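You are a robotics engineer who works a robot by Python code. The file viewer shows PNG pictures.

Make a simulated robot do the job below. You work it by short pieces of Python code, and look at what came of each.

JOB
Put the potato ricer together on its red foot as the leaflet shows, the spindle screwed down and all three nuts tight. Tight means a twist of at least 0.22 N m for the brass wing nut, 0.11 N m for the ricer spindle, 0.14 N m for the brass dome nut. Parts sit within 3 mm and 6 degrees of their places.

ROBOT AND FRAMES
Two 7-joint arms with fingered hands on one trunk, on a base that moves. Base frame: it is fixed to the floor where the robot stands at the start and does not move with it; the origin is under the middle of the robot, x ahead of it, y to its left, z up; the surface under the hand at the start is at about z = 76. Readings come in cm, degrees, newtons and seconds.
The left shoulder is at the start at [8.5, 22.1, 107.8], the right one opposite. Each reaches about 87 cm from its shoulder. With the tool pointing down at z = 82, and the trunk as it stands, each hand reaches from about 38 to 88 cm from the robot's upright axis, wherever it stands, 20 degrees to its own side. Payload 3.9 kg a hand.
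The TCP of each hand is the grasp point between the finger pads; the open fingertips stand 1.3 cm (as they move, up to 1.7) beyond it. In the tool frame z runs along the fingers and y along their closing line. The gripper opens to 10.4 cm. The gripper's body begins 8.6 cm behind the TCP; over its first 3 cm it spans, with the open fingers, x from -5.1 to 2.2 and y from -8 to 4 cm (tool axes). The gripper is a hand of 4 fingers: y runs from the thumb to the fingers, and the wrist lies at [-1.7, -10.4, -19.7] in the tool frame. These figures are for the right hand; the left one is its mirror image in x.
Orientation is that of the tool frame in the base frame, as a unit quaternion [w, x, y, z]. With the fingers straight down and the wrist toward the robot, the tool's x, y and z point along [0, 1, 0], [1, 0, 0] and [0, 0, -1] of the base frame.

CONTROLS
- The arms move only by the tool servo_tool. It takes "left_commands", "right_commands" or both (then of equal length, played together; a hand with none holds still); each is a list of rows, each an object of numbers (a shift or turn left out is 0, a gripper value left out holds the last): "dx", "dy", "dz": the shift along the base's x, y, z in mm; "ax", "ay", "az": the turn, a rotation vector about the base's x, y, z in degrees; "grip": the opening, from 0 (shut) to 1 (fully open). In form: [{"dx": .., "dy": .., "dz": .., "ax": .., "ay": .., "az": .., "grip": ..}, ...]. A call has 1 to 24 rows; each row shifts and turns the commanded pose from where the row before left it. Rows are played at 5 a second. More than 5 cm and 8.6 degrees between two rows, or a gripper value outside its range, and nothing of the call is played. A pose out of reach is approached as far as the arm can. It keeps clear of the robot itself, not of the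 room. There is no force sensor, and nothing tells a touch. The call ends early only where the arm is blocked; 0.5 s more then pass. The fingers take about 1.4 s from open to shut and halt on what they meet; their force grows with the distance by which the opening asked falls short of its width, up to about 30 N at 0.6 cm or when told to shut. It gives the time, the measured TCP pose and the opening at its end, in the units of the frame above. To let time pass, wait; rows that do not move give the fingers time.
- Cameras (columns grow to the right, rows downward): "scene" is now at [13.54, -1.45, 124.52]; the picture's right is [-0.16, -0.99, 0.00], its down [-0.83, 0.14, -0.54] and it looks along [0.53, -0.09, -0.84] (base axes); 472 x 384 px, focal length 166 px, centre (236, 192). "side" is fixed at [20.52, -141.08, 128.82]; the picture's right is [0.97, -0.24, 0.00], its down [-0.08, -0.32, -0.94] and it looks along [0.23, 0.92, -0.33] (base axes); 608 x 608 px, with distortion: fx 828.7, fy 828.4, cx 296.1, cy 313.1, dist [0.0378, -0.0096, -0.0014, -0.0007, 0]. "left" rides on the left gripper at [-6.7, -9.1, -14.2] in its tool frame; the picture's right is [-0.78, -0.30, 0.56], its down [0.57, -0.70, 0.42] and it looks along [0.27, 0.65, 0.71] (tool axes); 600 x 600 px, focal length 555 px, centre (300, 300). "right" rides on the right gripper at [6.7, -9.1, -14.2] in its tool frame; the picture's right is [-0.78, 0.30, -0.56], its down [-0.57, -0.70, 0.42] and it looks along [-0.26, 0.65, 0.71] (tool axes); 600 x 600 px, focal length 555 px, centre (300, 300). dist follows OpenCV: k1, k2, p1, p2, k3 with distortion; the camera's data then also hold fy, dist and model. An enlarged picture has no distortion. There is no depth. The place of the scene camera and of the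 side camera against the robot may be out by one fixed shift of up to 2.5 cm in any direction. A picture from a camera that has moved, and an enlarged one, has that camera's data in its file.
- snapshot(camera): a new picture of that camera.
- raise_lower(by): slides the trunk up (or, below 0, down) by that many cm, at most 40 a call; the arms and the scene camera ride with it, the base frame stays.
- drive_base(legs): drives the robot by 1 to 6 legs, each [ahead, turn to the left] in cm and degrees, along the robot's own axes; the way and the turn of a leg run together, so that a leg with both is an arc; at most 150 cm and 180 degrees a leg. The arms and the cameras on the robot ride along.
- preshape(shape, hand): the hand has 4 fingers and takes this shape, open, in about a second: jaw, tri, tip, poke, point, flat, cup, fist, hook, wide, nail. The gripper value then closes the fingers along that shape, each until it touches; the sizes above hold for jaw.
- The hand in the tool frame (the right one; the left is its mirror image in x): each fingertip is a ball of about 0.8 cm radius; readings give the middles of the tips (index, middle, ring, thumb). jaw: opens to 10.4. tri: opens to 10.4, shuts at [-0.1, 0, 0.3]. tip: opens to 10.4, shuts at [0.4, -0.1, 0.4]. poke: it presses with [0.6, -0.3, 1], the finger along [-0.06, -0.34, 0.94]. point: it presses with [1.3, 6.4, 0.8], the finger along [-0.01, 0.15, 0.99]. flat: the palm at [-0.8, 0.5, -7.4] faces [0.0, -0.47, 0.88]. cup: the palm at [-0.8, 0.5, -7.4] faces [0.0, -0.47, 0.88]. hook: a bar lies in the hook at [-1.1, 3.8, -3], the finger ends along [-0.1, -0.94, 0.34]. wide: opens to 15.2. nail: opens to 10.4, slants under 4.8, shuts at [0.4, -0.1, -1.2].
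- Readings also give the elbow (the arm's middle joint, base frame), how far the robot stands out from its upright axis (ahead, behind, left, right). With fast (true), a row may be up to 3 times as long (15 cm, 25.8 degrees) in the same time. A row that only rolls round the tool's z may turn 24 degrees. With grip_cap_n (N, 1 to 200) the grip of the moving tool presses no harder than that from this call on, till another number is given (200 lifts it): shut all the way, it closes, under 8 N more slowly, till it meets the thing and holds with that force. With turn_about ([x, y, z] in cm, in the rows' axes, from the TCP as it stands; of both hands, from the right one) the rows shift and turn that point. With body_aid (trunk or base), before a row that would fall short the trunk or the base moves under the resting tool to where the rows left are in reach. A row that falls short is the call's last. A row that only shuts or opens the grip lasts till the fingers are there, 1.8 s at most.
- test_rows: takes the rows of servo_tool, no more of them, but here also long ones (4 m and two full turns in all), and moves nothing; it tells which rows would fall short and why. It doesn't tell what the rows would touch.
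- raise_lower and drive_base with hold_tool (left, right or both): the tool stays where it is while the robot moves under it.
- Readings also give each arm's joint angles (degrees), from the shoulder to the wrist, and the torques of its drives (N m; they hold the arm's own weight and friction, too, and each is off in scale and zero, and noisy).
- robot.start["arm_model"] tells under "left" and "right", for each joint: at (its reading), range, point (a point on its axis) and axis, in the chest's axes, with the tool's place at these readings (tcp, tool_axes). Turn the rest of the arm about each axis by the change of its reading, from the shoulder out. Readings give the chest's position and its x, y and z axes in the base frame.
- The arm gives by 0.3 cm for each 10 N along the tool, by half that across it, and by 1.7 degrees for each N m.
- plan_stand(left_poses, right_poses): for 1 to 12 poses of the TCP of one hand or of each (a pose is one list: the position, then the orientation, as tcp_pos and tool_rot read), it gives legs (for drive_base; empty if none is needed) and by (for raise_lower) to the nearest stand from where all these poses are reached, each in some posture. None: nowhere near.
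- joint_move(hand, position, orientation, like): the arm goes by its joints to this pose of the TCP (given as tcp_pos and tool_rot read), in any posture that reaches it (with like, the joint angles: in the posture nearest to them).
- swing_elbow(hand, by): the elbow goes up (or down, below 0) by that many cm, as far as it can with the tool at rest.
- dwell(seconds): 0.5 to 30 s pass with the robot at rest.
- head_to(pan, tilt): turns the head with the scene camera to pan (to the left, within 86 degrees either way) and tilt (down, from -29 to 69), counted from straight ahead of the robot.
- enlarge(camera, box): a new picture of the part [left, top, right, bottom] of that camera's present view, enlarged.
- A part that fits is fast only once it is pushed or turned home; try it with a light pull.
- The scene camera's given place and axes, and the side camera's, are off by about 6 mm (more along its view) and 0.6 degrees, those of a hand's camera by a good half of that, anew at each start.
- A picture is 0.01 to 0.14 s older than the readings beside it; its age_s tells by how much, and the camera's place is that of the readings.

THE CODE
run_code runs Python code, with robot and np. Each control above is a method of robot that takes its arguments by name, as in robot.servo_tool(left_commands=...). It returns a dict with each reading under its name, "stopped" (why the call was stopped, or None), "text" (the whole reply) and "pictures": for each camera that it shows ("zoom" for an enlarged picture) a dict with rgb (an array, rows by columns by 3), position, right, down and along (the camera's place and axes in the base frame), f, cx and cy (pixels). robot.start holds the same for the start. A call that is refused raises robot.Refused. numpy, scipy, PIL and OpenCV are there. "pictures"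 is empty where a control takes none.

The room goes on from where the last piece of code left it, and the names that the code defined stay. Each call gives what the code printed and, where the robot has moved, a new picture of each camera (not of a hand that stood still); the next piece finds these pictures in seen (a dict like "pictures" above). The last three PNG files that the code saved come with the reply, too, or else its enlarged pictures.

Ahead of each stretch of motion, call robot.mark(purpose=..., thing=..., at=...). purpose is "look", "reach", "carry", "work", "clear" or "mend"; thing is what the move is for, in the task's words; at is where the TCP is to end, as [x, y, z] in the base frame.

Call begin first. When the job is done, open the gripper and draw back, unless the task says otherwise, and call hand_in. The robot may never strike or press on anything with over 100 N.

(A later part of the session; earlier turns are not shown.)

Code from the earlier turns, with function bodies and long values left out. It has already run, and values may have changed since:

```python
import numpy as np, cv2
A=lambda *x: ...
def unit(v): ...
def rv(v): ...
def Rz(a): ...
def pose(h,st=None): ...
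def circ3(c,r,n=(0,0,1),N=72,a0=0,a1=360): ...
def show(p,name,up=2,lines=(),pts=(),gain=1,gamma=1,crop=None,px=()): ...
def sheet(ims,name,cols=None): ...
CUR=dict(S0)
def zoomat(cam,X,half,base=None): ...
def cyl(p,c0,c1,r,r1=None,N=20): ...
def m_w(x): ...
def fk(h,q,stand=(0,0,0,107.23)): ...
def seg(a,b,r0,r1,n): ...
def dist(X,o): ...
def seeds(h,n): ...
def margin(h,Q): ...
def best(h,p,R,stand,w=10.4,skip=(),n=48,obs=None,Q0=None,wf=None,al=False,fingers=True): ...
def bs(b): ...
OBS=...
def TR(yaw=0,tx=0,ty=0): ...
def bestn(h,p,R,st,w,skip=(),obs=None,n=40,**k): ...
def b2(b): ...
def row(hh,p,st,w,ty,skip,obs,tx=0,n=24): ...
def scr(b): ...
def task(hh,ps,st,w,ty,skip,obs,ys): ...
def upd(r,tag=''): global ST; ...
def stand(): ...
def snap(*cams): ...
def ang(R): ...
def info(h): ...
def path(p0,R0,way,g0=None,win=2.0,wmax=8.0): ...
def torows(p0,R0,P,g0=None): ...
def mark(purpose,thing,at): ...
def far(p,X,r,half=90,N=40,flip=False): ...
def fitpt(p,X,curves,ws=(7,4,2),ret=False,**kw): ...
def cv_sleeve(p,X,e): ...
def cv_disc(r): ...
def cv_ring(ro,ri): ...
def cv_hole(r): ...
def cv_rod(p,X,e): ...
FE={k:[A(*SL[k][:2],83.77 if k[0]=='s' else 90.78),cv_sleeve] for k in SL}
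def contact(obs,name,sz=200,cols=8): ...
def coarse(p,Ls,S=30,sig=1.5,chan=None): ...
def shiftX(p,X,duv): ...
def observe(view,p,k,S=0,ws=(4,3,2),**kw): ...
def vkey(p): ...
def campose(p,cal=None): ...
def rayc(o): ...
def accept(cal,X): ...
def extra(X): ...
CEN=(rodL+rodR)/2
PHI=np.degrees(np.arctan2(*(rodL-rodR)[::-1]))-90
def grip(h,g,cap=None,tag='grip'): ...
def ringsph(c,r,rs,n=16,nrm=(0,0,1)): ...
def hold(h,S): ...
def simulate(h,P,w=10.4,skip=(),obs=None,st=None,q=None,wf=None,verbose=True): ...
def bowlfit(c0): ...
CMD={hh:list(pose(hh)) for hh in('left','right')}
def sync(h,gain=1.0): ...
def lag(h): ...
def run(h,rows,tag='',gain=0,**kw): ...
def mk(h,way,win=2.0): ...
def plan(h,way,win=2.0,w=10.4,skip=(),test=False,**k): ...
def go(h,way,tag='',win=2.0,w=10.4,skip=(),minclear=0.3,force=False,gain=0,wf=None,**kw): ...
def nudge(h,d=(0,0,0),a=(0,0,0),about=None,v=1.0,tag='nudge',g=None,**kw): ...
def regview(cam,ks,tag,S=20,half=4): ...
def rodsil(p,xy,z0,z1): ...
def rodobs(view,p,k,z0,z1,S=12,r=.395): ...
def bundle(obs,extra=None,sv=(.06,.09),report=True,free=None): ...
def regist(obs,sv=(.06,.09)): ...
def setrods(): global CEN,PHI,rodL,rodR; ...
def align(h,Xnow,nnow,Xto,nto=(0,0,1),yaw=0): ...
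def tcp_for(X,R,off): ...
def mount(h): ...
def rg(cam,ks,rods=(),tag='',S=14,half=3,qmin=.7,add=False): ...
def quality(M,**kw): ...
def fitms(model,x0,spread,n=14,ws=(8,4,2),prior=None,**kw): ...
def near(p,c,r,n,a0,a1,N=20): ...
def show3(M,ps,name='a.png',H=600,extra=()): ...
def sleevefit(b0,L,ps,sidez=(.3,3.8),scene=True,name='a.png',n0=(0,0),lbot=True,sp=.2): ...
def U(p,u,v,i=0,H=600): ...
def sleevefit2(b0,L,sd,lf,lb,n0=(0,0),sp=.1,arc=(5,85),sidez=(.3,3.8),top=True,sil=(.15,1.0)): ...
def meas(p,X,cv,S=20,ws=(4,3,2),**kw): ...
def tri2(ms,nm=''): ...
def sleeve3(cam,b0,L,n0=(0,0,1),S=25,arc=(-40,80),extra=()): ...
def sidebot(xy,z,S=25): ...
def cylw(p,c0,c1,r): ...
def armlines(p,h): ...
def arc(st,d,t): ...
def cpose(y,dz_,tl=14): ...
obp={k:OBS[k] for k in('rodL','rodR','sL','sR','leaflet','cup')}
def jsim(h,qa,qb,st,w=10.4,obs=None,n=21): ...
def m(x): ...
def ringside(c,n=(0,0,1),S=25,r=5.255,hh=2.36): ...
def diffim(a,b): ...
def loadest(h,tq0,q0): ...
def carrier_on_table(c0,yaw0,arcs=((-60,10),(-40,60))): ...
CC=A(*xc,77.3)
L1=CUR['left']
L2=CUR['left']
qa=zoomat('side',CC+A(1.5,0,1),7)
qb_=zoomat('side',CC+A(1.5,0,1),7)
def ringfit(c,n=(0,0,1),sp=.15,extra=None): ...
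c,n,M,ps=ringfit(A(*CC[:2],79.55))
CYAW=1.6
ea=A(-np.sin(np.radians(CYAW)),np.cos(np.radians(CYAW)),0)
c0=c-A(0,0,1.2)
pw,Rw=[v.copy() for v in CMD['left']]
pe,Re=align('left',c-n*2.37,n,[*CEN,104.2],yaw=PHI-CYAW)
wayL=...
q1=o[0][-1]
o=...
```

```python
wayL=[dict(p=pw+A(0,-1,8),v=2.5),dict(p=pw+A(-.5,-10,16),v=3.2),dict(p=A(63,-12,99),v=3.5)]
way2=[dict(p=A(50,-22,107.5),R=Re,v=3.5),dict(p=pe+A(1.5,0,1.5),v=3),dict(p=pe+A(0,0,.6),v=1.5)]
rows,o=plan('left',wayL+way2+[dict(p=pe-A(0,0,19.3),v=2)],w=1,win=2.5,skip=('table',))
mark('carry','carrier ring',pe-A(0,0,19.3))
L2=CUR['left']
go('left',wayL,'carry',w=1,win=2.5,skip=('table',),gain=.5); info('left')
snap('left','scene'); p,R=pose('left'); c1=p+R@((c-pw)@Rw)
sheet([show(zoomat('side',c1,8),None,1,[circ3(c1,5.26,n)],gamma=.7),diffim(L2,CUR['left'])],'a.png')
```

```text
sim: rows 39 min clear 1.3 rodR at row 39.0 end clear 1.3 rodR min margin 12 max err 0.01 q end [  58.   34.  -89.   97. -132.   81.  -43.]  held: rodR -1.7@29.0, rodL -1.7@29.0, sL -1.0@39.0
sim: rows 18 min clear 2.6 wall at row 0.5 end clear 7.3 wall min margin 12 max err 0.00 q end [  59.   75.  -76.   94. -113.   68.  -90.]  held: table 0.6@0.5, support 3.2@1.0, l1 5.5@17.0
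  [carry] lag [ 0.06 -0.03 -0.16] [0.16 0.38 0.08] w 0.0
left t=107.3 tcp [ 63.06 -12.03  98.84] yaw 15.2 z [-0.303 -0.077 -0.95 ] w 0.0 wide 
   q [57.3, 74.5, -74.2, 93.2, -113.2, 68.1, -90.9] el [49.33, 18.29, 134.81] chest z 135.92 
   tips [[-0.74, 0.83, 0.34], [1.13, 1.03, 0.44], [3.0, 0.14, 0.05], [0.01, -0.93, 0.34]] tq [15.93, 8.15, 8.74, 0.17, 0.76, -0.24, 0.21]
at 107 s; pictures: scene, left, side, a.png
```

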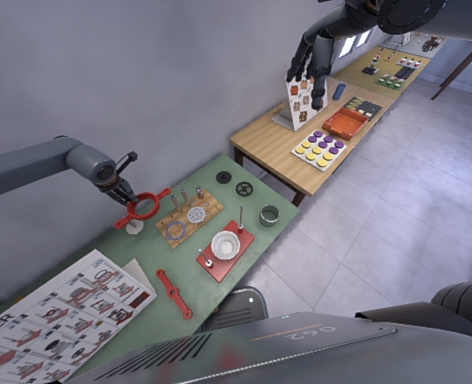

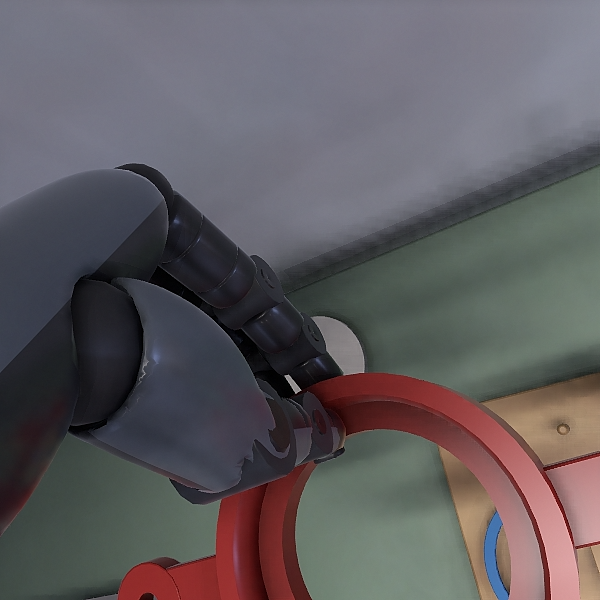

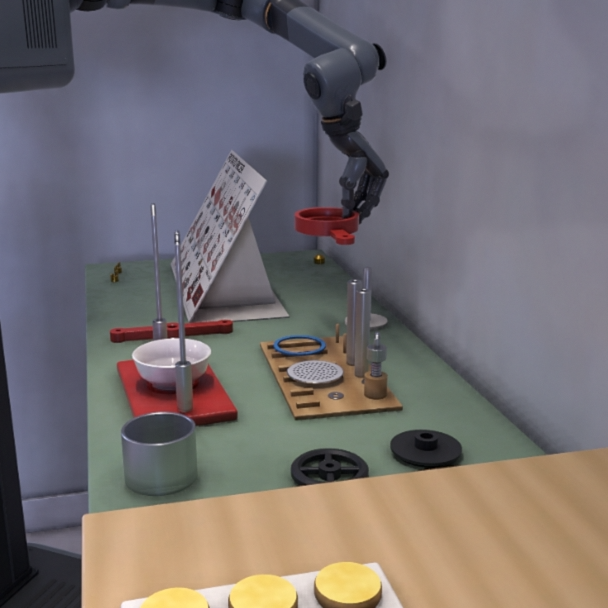

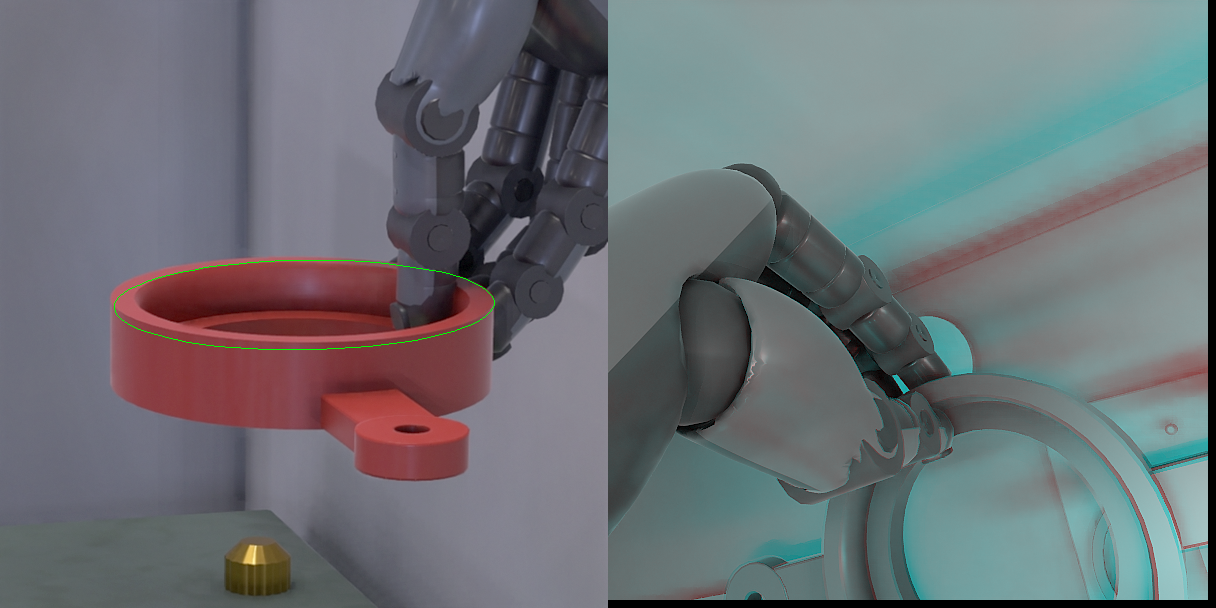

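```python
import inspect
mark('carry','red carrier ring',[35.2,-25.6,106.6])
r=go('left',way2,w=1,win=2.5,gain=.5)
info('left')
snap('scene','left','side')
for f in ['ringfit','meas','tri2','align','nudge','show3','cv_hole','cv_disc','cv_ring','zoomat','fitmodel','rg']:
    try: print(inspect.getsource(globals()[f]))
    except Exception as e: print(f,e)
```

```text
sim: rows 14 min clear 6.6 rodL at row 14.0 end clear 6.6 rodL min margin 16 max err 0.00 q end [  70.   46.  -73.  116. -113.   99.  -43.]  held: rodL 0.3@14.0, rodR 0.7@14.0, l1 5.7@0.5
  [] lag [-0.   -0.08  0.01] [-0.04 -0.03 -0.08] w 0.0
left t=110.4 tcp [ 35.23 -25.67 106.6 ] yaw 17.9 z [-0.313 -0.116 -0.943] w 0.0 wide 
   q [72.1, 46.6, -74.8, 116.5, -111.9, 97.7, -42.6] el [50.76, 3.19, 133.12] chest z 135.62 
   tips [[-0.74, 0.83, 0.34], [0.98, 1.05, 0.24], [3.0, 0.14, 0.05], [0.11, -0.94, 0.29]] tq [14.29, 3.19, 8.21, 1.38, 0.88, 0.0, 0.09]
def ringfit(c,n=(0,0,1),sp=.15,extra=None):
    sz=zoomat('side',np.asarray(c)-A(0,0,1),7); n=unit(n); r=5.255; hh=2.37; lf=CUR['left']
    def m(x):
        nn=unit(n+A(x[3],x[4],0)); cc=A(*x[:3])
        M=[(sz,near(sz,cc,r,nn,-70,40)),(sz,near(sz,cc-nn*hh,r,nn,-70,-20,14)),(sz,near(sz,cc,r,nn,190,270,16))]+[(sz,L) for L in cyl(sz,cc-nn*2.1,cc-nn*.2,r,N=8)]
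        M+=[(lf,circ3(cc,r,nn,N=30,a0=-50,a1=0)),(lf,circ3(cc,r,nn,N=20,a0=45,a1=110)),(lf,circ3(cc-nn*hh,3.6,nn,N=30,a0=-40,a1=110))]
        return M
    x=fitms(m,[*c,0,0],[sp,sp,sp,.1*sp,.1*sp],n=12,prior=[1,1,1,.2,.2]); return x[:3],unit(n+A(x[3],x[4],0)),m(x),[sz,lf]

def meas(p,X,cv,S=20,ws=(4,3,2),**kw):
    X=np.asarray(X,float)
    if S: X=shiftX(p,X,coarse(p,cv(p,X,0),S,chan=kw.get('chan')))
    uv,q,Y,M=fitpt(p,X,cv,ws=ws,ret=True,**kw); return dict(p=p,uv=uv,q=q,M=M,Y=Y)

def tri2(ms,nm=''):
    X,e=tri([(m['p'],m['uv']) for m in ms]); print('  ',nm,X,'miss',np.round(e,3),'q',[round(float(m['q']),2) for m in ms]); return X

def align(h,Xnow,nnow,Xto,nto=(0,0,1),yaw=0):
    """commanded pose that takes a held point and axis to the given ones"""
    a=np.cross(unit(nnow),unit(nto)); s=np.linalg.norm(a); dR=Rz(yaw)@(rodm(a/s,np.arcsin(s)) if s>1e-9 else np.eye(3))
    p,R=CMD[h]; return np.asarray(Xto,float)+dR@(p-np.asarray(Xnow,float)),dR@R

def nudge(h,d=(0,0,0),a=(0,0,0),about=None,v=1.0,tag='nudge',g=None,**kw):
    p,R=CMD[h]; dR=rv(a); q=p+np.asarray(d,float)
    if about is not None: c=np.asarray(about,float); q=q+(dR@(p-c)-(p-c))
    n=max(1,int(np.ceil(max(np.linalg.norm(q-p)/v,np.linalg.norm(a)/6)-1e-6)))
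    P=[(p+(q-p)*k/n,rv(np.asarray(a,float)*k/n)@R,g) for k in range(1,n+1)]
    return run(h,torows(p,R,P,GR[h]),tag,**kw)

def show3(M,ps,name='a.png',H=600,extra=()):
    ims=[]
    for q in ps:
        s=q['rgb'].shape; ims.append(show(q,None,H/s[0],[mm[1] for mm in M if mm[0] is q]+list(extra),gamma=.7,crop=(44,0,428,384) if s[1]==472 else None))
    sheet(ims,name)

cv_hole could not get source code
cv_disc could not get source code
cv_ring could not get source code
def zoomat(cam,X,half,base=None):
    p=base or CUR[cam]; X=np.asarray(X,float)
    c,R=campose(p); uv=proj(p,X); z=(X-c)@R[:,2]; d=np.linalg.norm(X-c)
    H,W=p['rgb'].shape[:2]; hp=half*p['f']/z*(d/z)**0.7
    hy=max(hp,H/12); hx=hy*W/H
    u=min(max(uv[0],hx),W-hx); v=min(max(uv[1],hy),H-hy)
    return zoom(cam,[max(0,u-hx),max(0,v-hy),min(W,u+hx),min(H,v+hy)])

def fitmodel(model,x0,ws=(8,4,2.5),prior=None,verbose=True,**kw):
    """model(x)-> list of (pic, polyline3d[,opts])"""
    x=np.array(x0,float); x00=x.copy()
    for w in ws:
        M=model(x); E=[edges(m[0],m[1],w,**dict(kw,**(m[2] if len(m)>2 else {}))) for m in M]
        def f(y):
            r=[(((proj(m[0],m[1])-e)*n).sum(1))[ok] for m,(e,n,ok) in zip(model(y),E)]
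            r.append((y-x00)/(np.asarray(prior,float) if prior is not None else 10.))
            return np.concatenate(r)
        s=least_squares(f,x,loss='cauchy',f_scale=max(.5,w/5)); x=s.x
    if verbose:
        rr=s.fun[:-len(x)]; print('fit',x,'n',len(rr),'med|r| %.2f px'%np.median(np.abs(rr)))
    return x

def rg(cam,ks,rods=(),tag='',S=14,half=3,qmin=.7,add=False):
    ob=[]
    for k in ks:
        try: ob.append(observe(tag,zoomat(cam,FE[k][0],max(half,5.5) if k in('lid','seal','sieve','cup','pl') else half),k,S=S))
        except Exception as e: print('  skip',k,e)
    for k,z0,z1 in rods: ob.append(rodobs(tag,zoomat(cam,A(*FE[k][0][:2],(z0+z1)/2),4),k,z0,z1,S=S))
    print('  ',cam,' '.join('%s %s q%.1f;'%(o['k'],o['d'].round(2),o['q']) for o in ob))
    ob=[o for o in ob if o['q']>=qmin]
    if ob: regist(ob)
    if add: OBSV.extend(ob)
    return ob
at 110 s; pictures: scene, left, side
```

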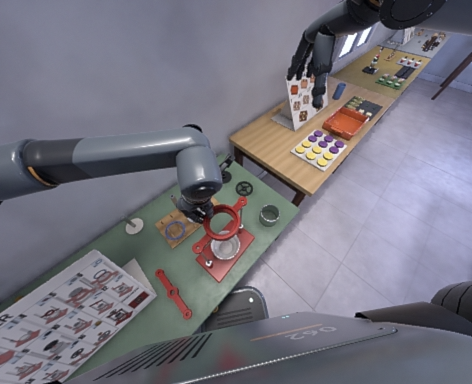

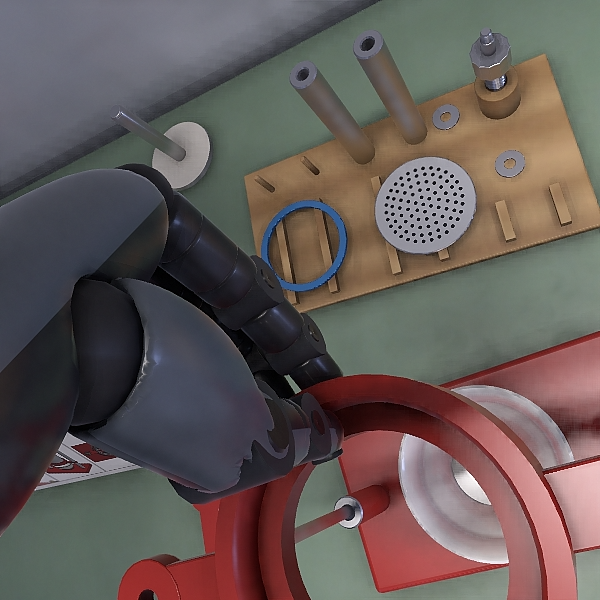

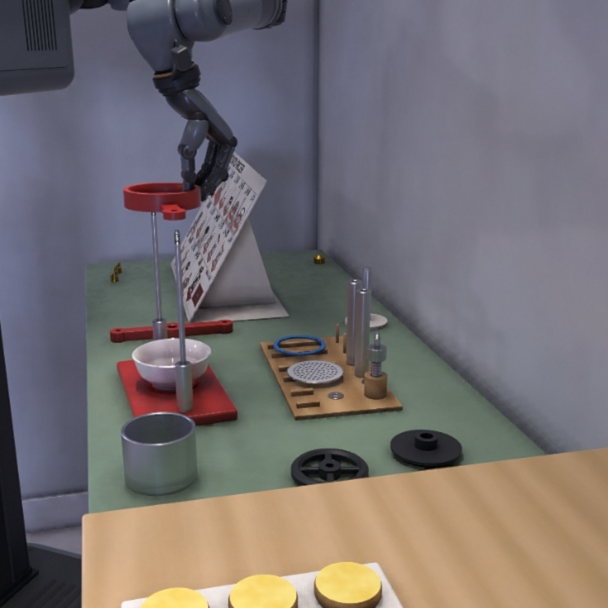

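```python
zs=zoomat('side',A(30.6,-27,104.5),7)
zc=zoomat('scene',A(30.6,-27,104),13)
zR=zoomat('scene',A(31.36,-36.52,104.5),3)
zL=zoomat('scene',A(29.78,-17.56,104.5),3)
rods=[np.array([A(*FE[k][0][:2],100),A(*FE[k][0][:2],103.45)]) for k in('rodL','rodR')]
print(FE['rodL'][0],FE['rodR'][0])
sheet([show(zs,None,700/zs['rgb'].shape[0],rods,gamma=.7),show(zc,None,700/zc['rgb'].shape[0],rods,gamma=.7)],'a.png')
sheet([show(zL,None,600/zL['rgb'].shape[0],rods,gamma=.7),show(zR,None,600/zR['rgb'].shape[0],rods,gamma=.7)],'b.png')
print(zs['rgb'].shape,zc['rgb'].shape,zL['rgb'].shape)
```

```text
[ 29.777 -17.561 103.444] [ 31.362 -36.516 103.459]
(608, 608, 3) (384, 472, 3) (384, 472, 3)
at 110 s; pictures: a.png, b.png
```

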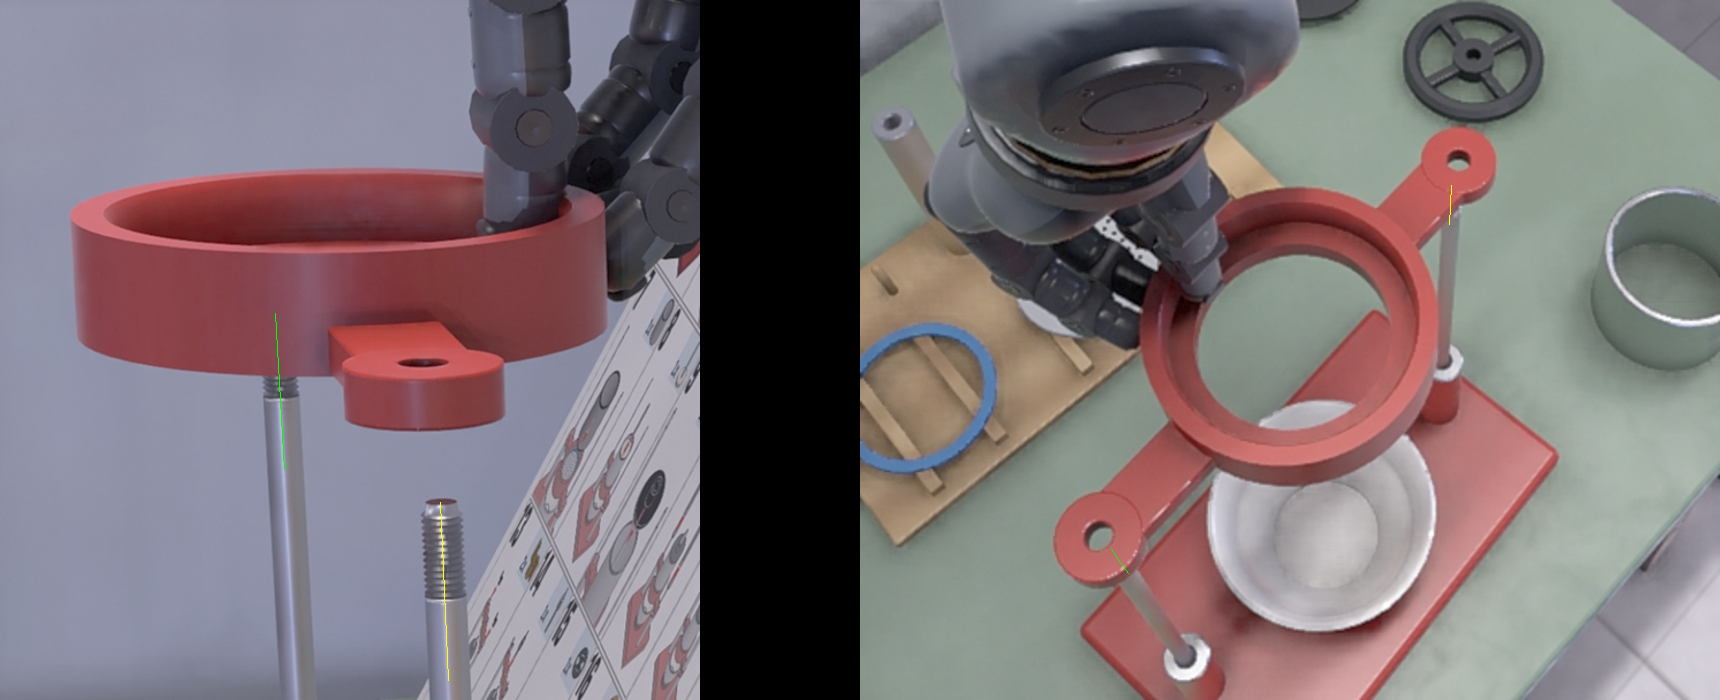

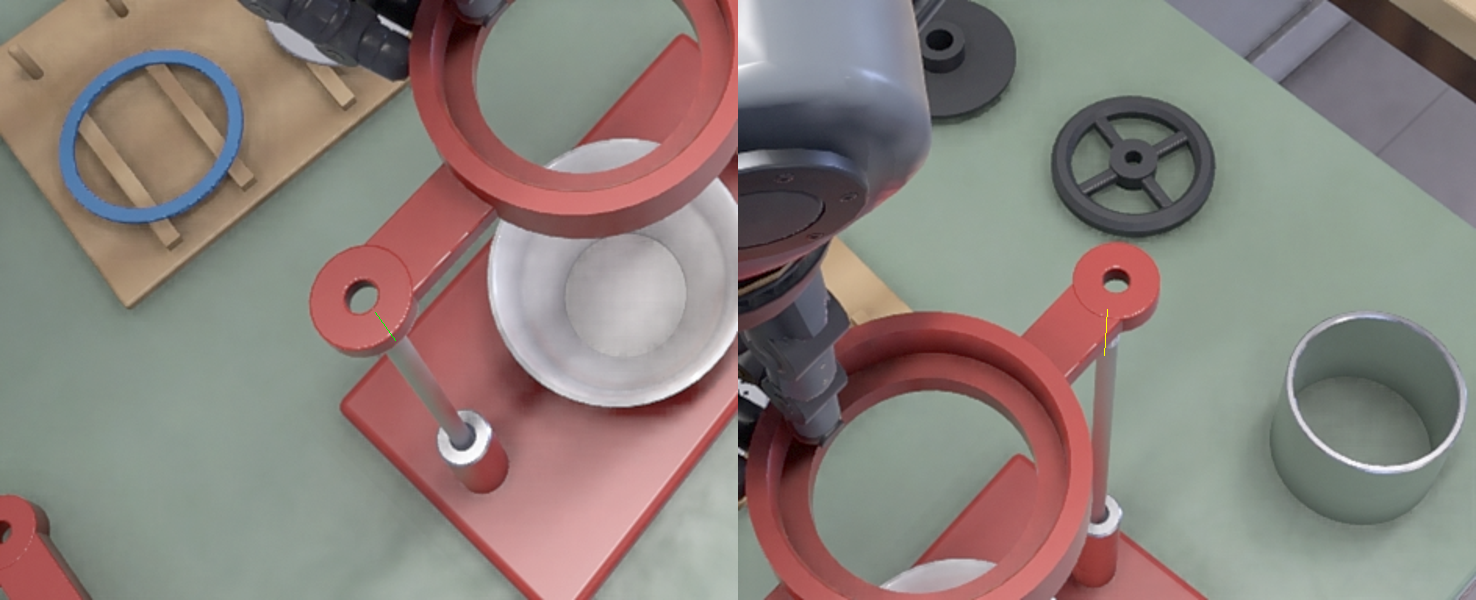

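```python
ob=rg('scene',['seal','wheel','lid','cup','b0','b2','l1'],rods=[('rodL',88,99),('rodR',88,99)],tag='c1')
ob2=rg('side',[],rods=[('rodL',90,101),('rodR',95,101)],tag='c1s')
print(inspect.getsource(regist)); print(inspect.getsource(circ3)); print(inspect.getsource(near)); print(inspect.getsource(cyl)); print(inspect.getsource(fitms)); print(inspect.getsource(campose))
```

```text
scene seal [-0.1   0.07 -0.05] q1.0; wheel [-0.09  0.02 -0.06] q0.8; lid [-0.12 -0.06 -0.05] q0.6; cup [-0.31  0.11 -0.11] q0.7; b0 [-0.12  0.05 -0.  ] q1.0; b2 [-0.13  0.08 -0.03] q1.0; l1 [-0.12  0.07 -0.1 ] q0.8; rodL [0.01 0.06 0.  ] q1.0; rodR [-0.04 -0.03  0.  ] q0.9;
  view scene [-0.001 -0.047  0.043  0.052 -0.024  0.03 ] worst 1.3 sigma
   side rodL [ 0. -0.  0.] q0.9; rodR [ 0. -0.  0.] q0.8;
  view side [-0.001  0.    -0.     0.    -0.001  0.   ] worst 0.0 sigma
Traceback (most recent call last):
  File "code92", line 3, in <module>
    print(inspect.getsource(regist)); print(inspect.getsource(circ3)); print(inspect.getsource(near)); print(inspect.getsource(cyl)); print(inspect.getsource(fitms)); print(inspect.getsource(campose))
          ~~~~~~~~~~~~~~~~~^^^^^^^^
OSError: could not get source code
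at 110 s; pictures: 494_zoom.png, 495_zoom.png, 496_zoom.png
```

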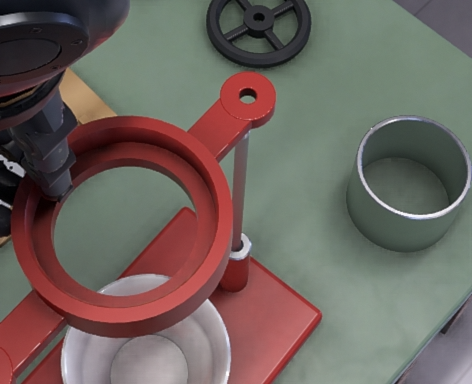

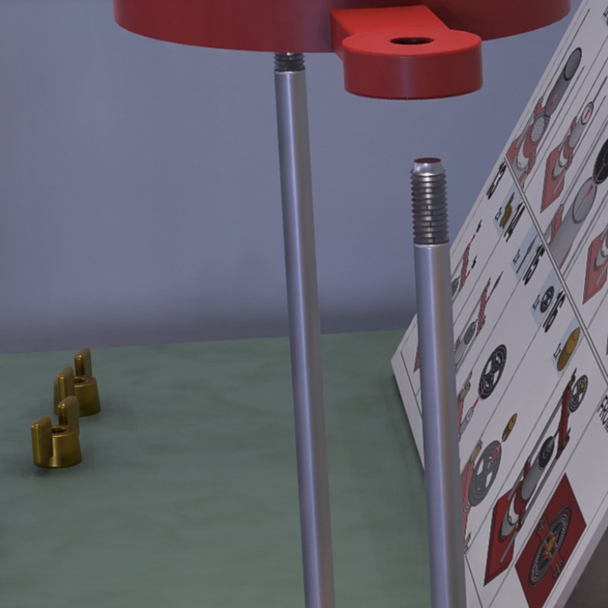

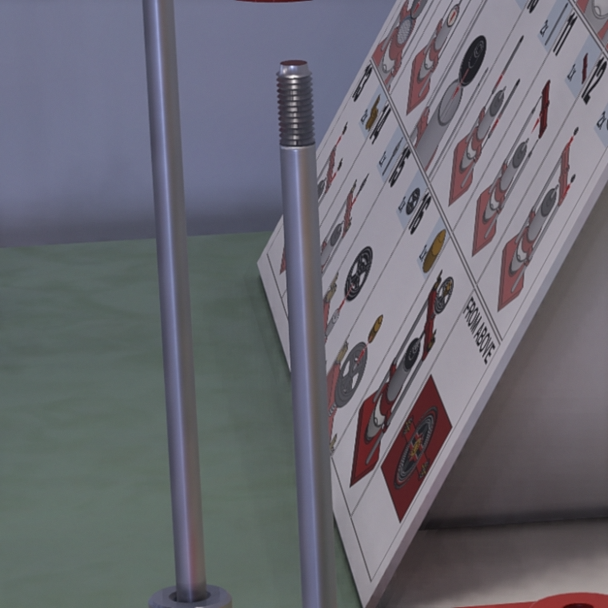

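```python
def carfit(x0,cams=('side','scene'),sp=.15,earL=9.5):
    cc0=A(*x0[:3])
    zs=zoomat('side',cc0+A(0,0,.3),7); 
    e0=Rz(x0[5])@A(0,1,0)
    zc=zoomat('scene',cc0,13); zL=zoomat('scene',cc0+e0*9.5,2); zR=zoomat('scene',cc0-e0*9.5,2)
    def m(x):
        R=rv(A(x[3],x[4],0))@Rz(x[5]); cc=A(*x[:3]); nn=R[:,2]; e=R[:,1]; r=5.255; hh=2.37
        eL=cc+e*earL; eR=cc-e*earL; top=cc+nn*hh
        M=[(zs,near(zs,top,r,nn,-70,70)),(zs,near(zs,cc,r,nn,-70,-5,14)),(zs,near(zs,cc,r,nn,45,70,8)),(zs,near(zs,top,r,nn,140,270,16))]+[(zs,L) for L in cyl(zs,cc+nn*.3,cc+nn*2.1,r,N=8)]
        M+=[(zs,near(zs,eR,1.47,nn,-70,70,14)),(zs,circ3(eR+nn,.465,nn,N=16))]+[(zs,L) for L in cyl(zs,eR+nn*.1,eR+nn*.9,1.47,N=10)]
        M+=[(zL,circ3(eL+nn,.465,nn,N=24)),(zL,near(zL,eL+nn,1.47,nn,100,260,20)),(zR,circ3(eR+nn,.465,nn,N=24)),(zR,near(zR,eR+nn,1.47,nn,100,260,20))]
        M+=[(zc,near(zc,top,r,nn,-80,80,20))]
        return M
    x=fitms(m,x0,[sp,sp,sp,3*sp,3*sp,3*sp],n=12,prior=[1,1,1,5,5,5]); 
    R=rv(A(x[3],x[4],0))@Rz(x[5]); cc=A(*x[:3])
    print('earL',cc+R[:,1]*earL,'earR',cc-R[:,1]*earL)
    return x,m(x),[zs,zc,zL,zR]
x,M,ps=carfit([30.45,-27.1,104.5,-1.5,0,4],sp=.2)
show3(M,ps[:2],'a.png',700); show3(M,ps[2:],'b.png',600)
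```

```text
fit [ 30.515 -27.034 104.849  -1.629  -0.651   3.807] q ['0.45', '0.45', '0.44', '0.37']
earL [ 29.886 -17.559 104.572] earR [ 31.144 -36.51  105.126]
at 110 s; pictures: a.png, b.png
```

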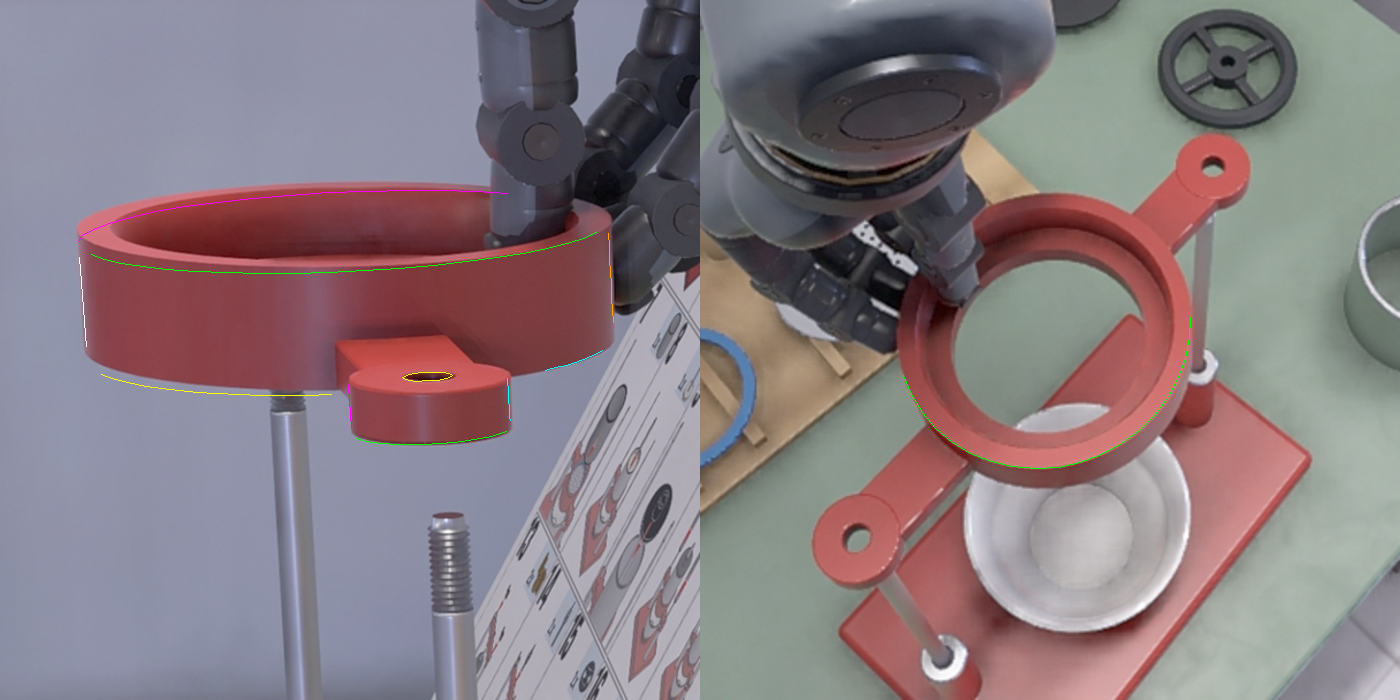

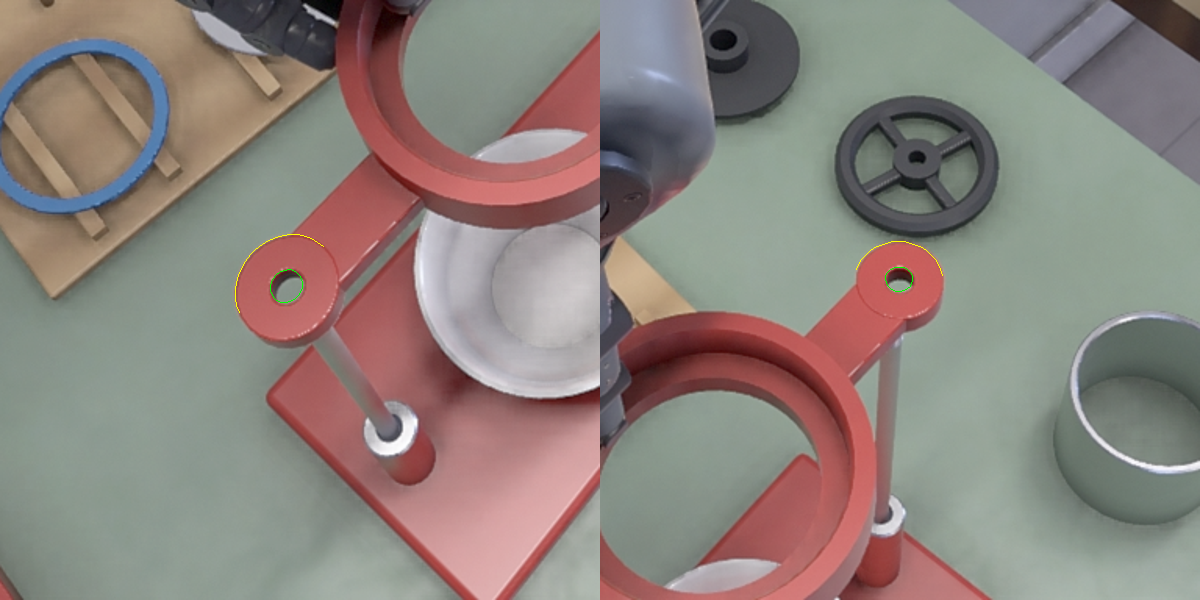

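```python
x,M,ps=carfit([30.515,-27.03,104.97,-.9,0.1,3.8],sp=.05)
show3(M,ps[:2],'a.png',700); show3(M,ps[2:],'b.png',600)
```

```text
fit [ 30.452 -27.01  105.007  -0.81    0.758   4.185] q ['0.52', '0.52', '0.52', '0.52']
earL [ 29.758 -17.536 104.883] earR [ 31.146 -36.484 105.132]
at 110 s; pictures: a.png, b.png
```

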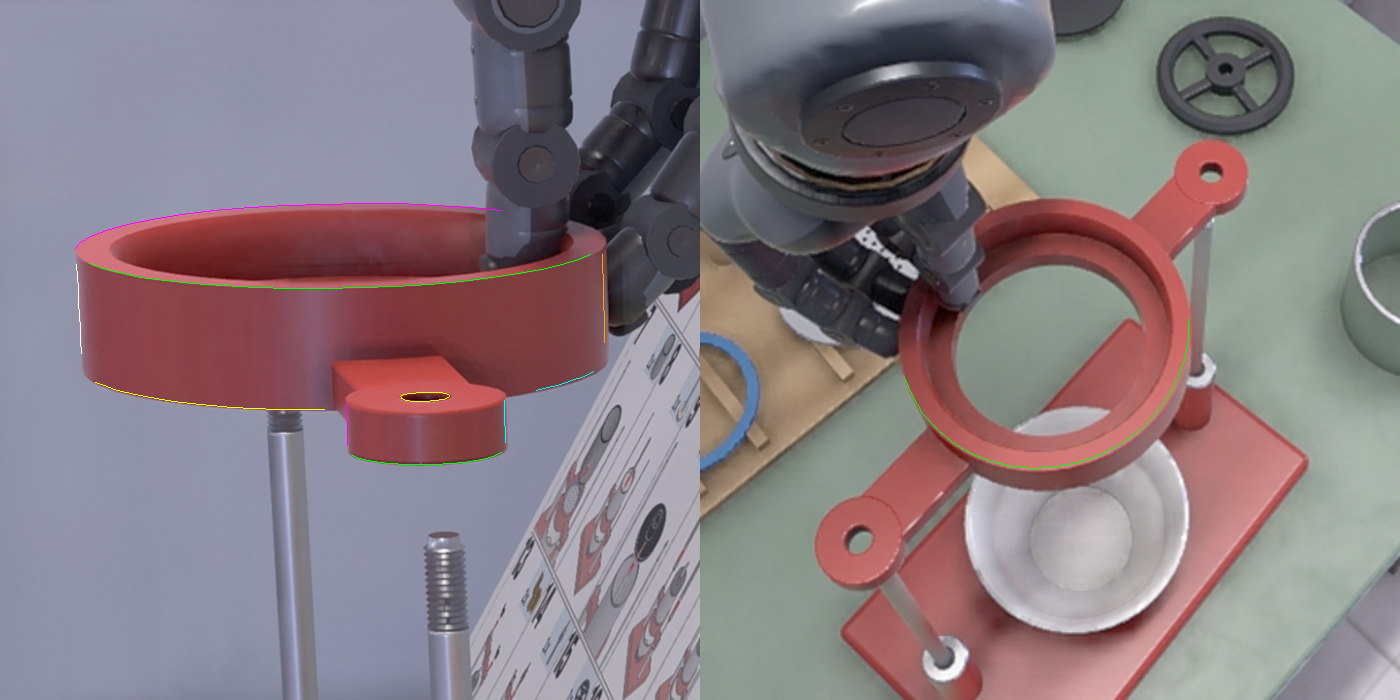

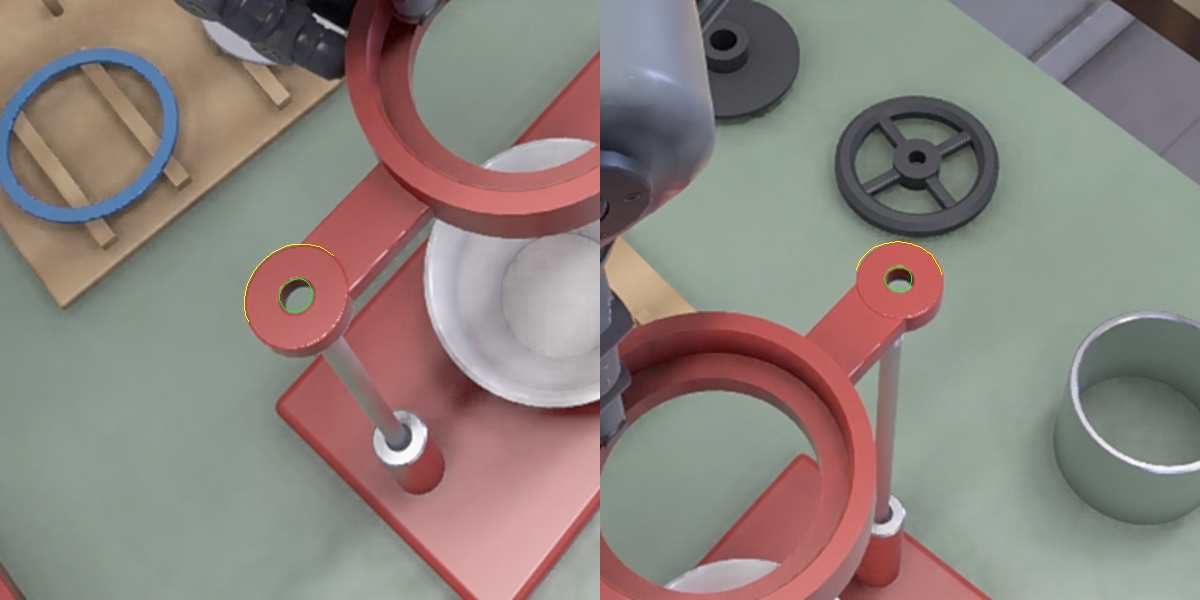

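```python
def caralign(x,z):
    R=rv(A(x[3],x[4],0))@Rz(x[5]); 
    return align('left',A(*x[:3]),R[:,2],A(*CEN[:2],z),yaw=PHI-x[5])
print(CEN,PHI)
p1,R1=caralign(x,103.75)
mark('carry','red carrier ring',[p1[0],p1[1],86.5])
go('left',[dict(p=p1,R=R1,v=.7)],w=1,win=0,skip=('rodL','rodR'),force=True)
snap('scene','left','side')
x,M,ps=carfit([*CEN[:2],103.75,0,0,PHI],sp=.05)
show3(M,ps[:2],'a.png',700); show3(M,ps[2:],'b.png',600)
```

```text
[ 30.569 -27.038] 4.779863314694808
sim: rows 2 min clear 12.1 rodL at row 2.0 end clear 12.1 rodL min margin 17 max err 0.00 q end [  72.   45.  -76.  115. -113.   98.  -41.]  held: rodL -0.9@2.0, rodR -0.7@2.0, sL 17.7@2.0
  [] lag [0.02 0.11 0.03] [-0.27  0.01  0.04] w 0.0
  fit [ 30.516 -26.891 103.698  -0.347  -0.025   5.009] q ['0.44', '0.44', '0.44', '0.44']
earL [ 29.686 -17.428 103.64 ] earR [ 31.345 -36.355 103.756]
at 111 s; pictures: scene, left, side, a.png, b.png
```

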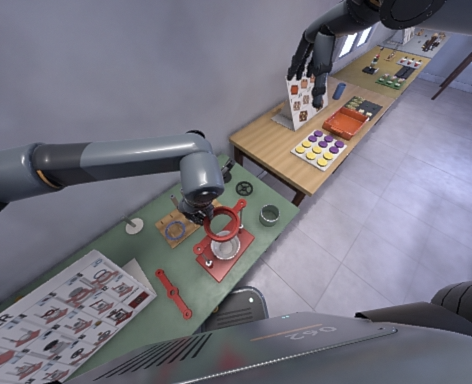

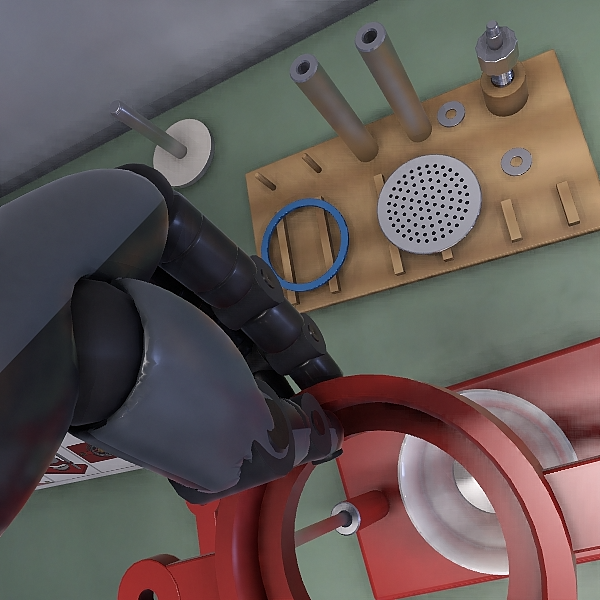

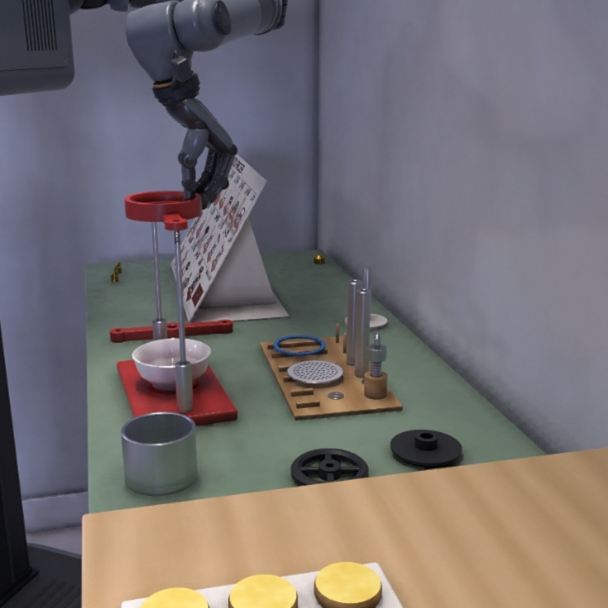

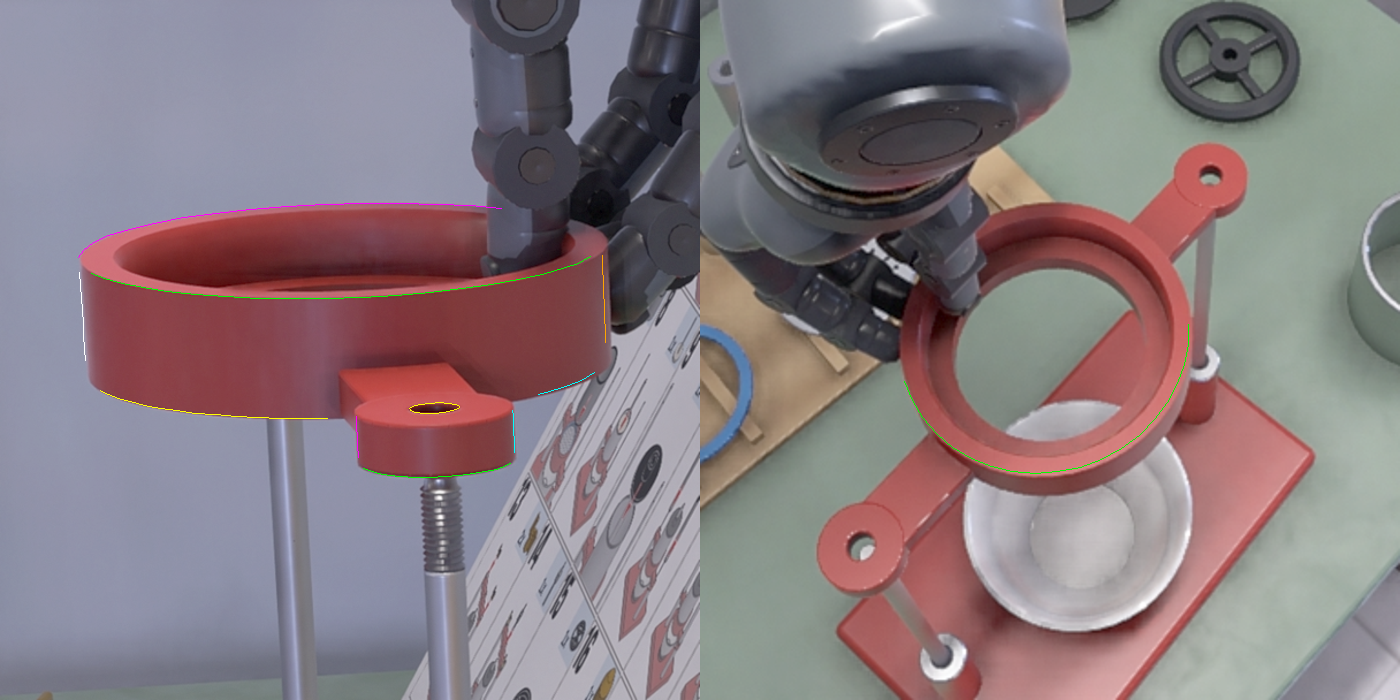

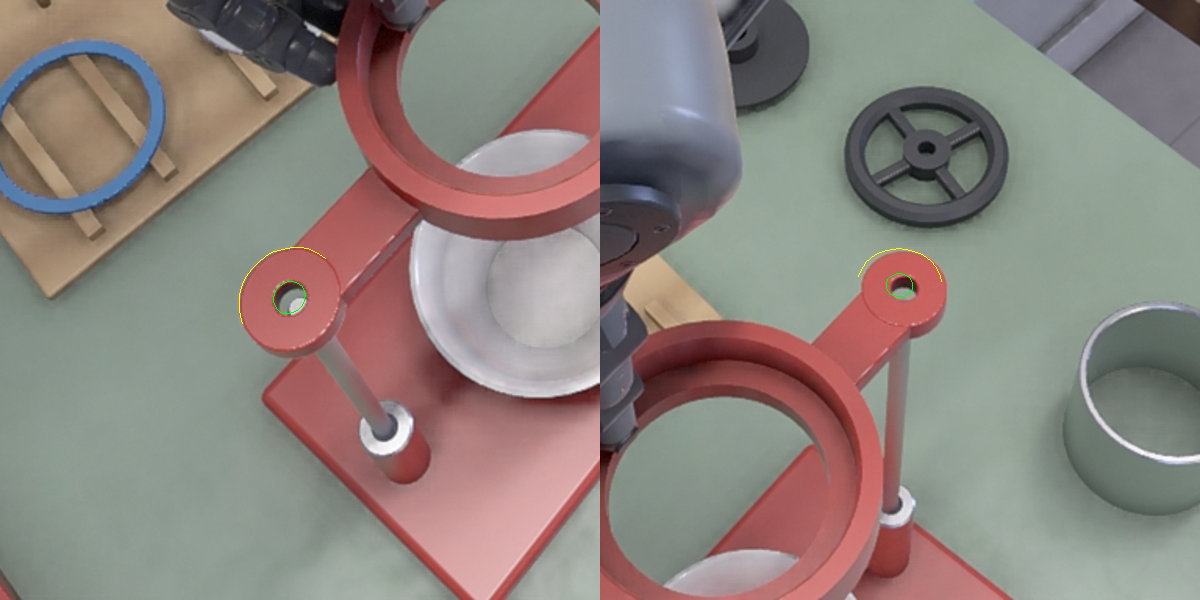

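```python
ob=rg('scene',['seal','wheel','lid','b0','b2','l1'],rods=[('rodL',88,99),('rodR',88,99)],tag='c2')
x,M,ps=carfit([30.52,-26.9,103.7,-.35,0,5],sp=.05)
show3(M,ps[:2],'a.png',700); show3(M,ps[2:],'b.png',600,extra=[circ3(FE[k][0],.3,A(0,0,1),N=20) for k in('rodL','rodR')])
info('left')
```

```text
scene seal [-0.1   0.08 -0.05] q1.0; wheel [-0.1   0.03 -0.06] q0.9; lid [-0.1   0.01 -0.07] q0.4; b0 [-0.13  0.06 -0.  ] q1.0; b2 [-0.13  0.09 -0.03] q1.0; l1 [-0.12  0.07 -0.1 ] q0.8; rodL [0.01 0.06 0.  ] q0.9; rodR [-0.04 -0.03  0.  ] q0.8;
  view scene [ 0.001 -0.048  0.047  0.057 -0.024  0.035] worst 1.2 sigma
  fit [ 30.547 -26.964 103.715  -0.346   0.005   4.662] q ['0.51', '0.51', '0.51', '0.51']
earL [ 29.775 -17.495 103.658] earR [ 31.32  -36.432 103.772]
left t=111.4 tcp [ 35.33 -25.52 105.45] yaw 18.6 z [-0.3   -0.11  -0.948] w 0.0 wide 
   q [71.6, 45.5, -76.2, 115.7, -113.5, 97.5, -41.6] el [50.85, 3.0, 132.74] chest z 135.62 
   tips [[-0.74, 0.83, 0.34], [0.98, 1.05, 0.24], [3.0, 0.14, 0.05], [0.11, -0.94, 0.29]] tq [15.0, 2.31, 8.12, 1.82, 0.8, 0.15, 0.19]
at 111 s; pictures: a.png, b.png
```

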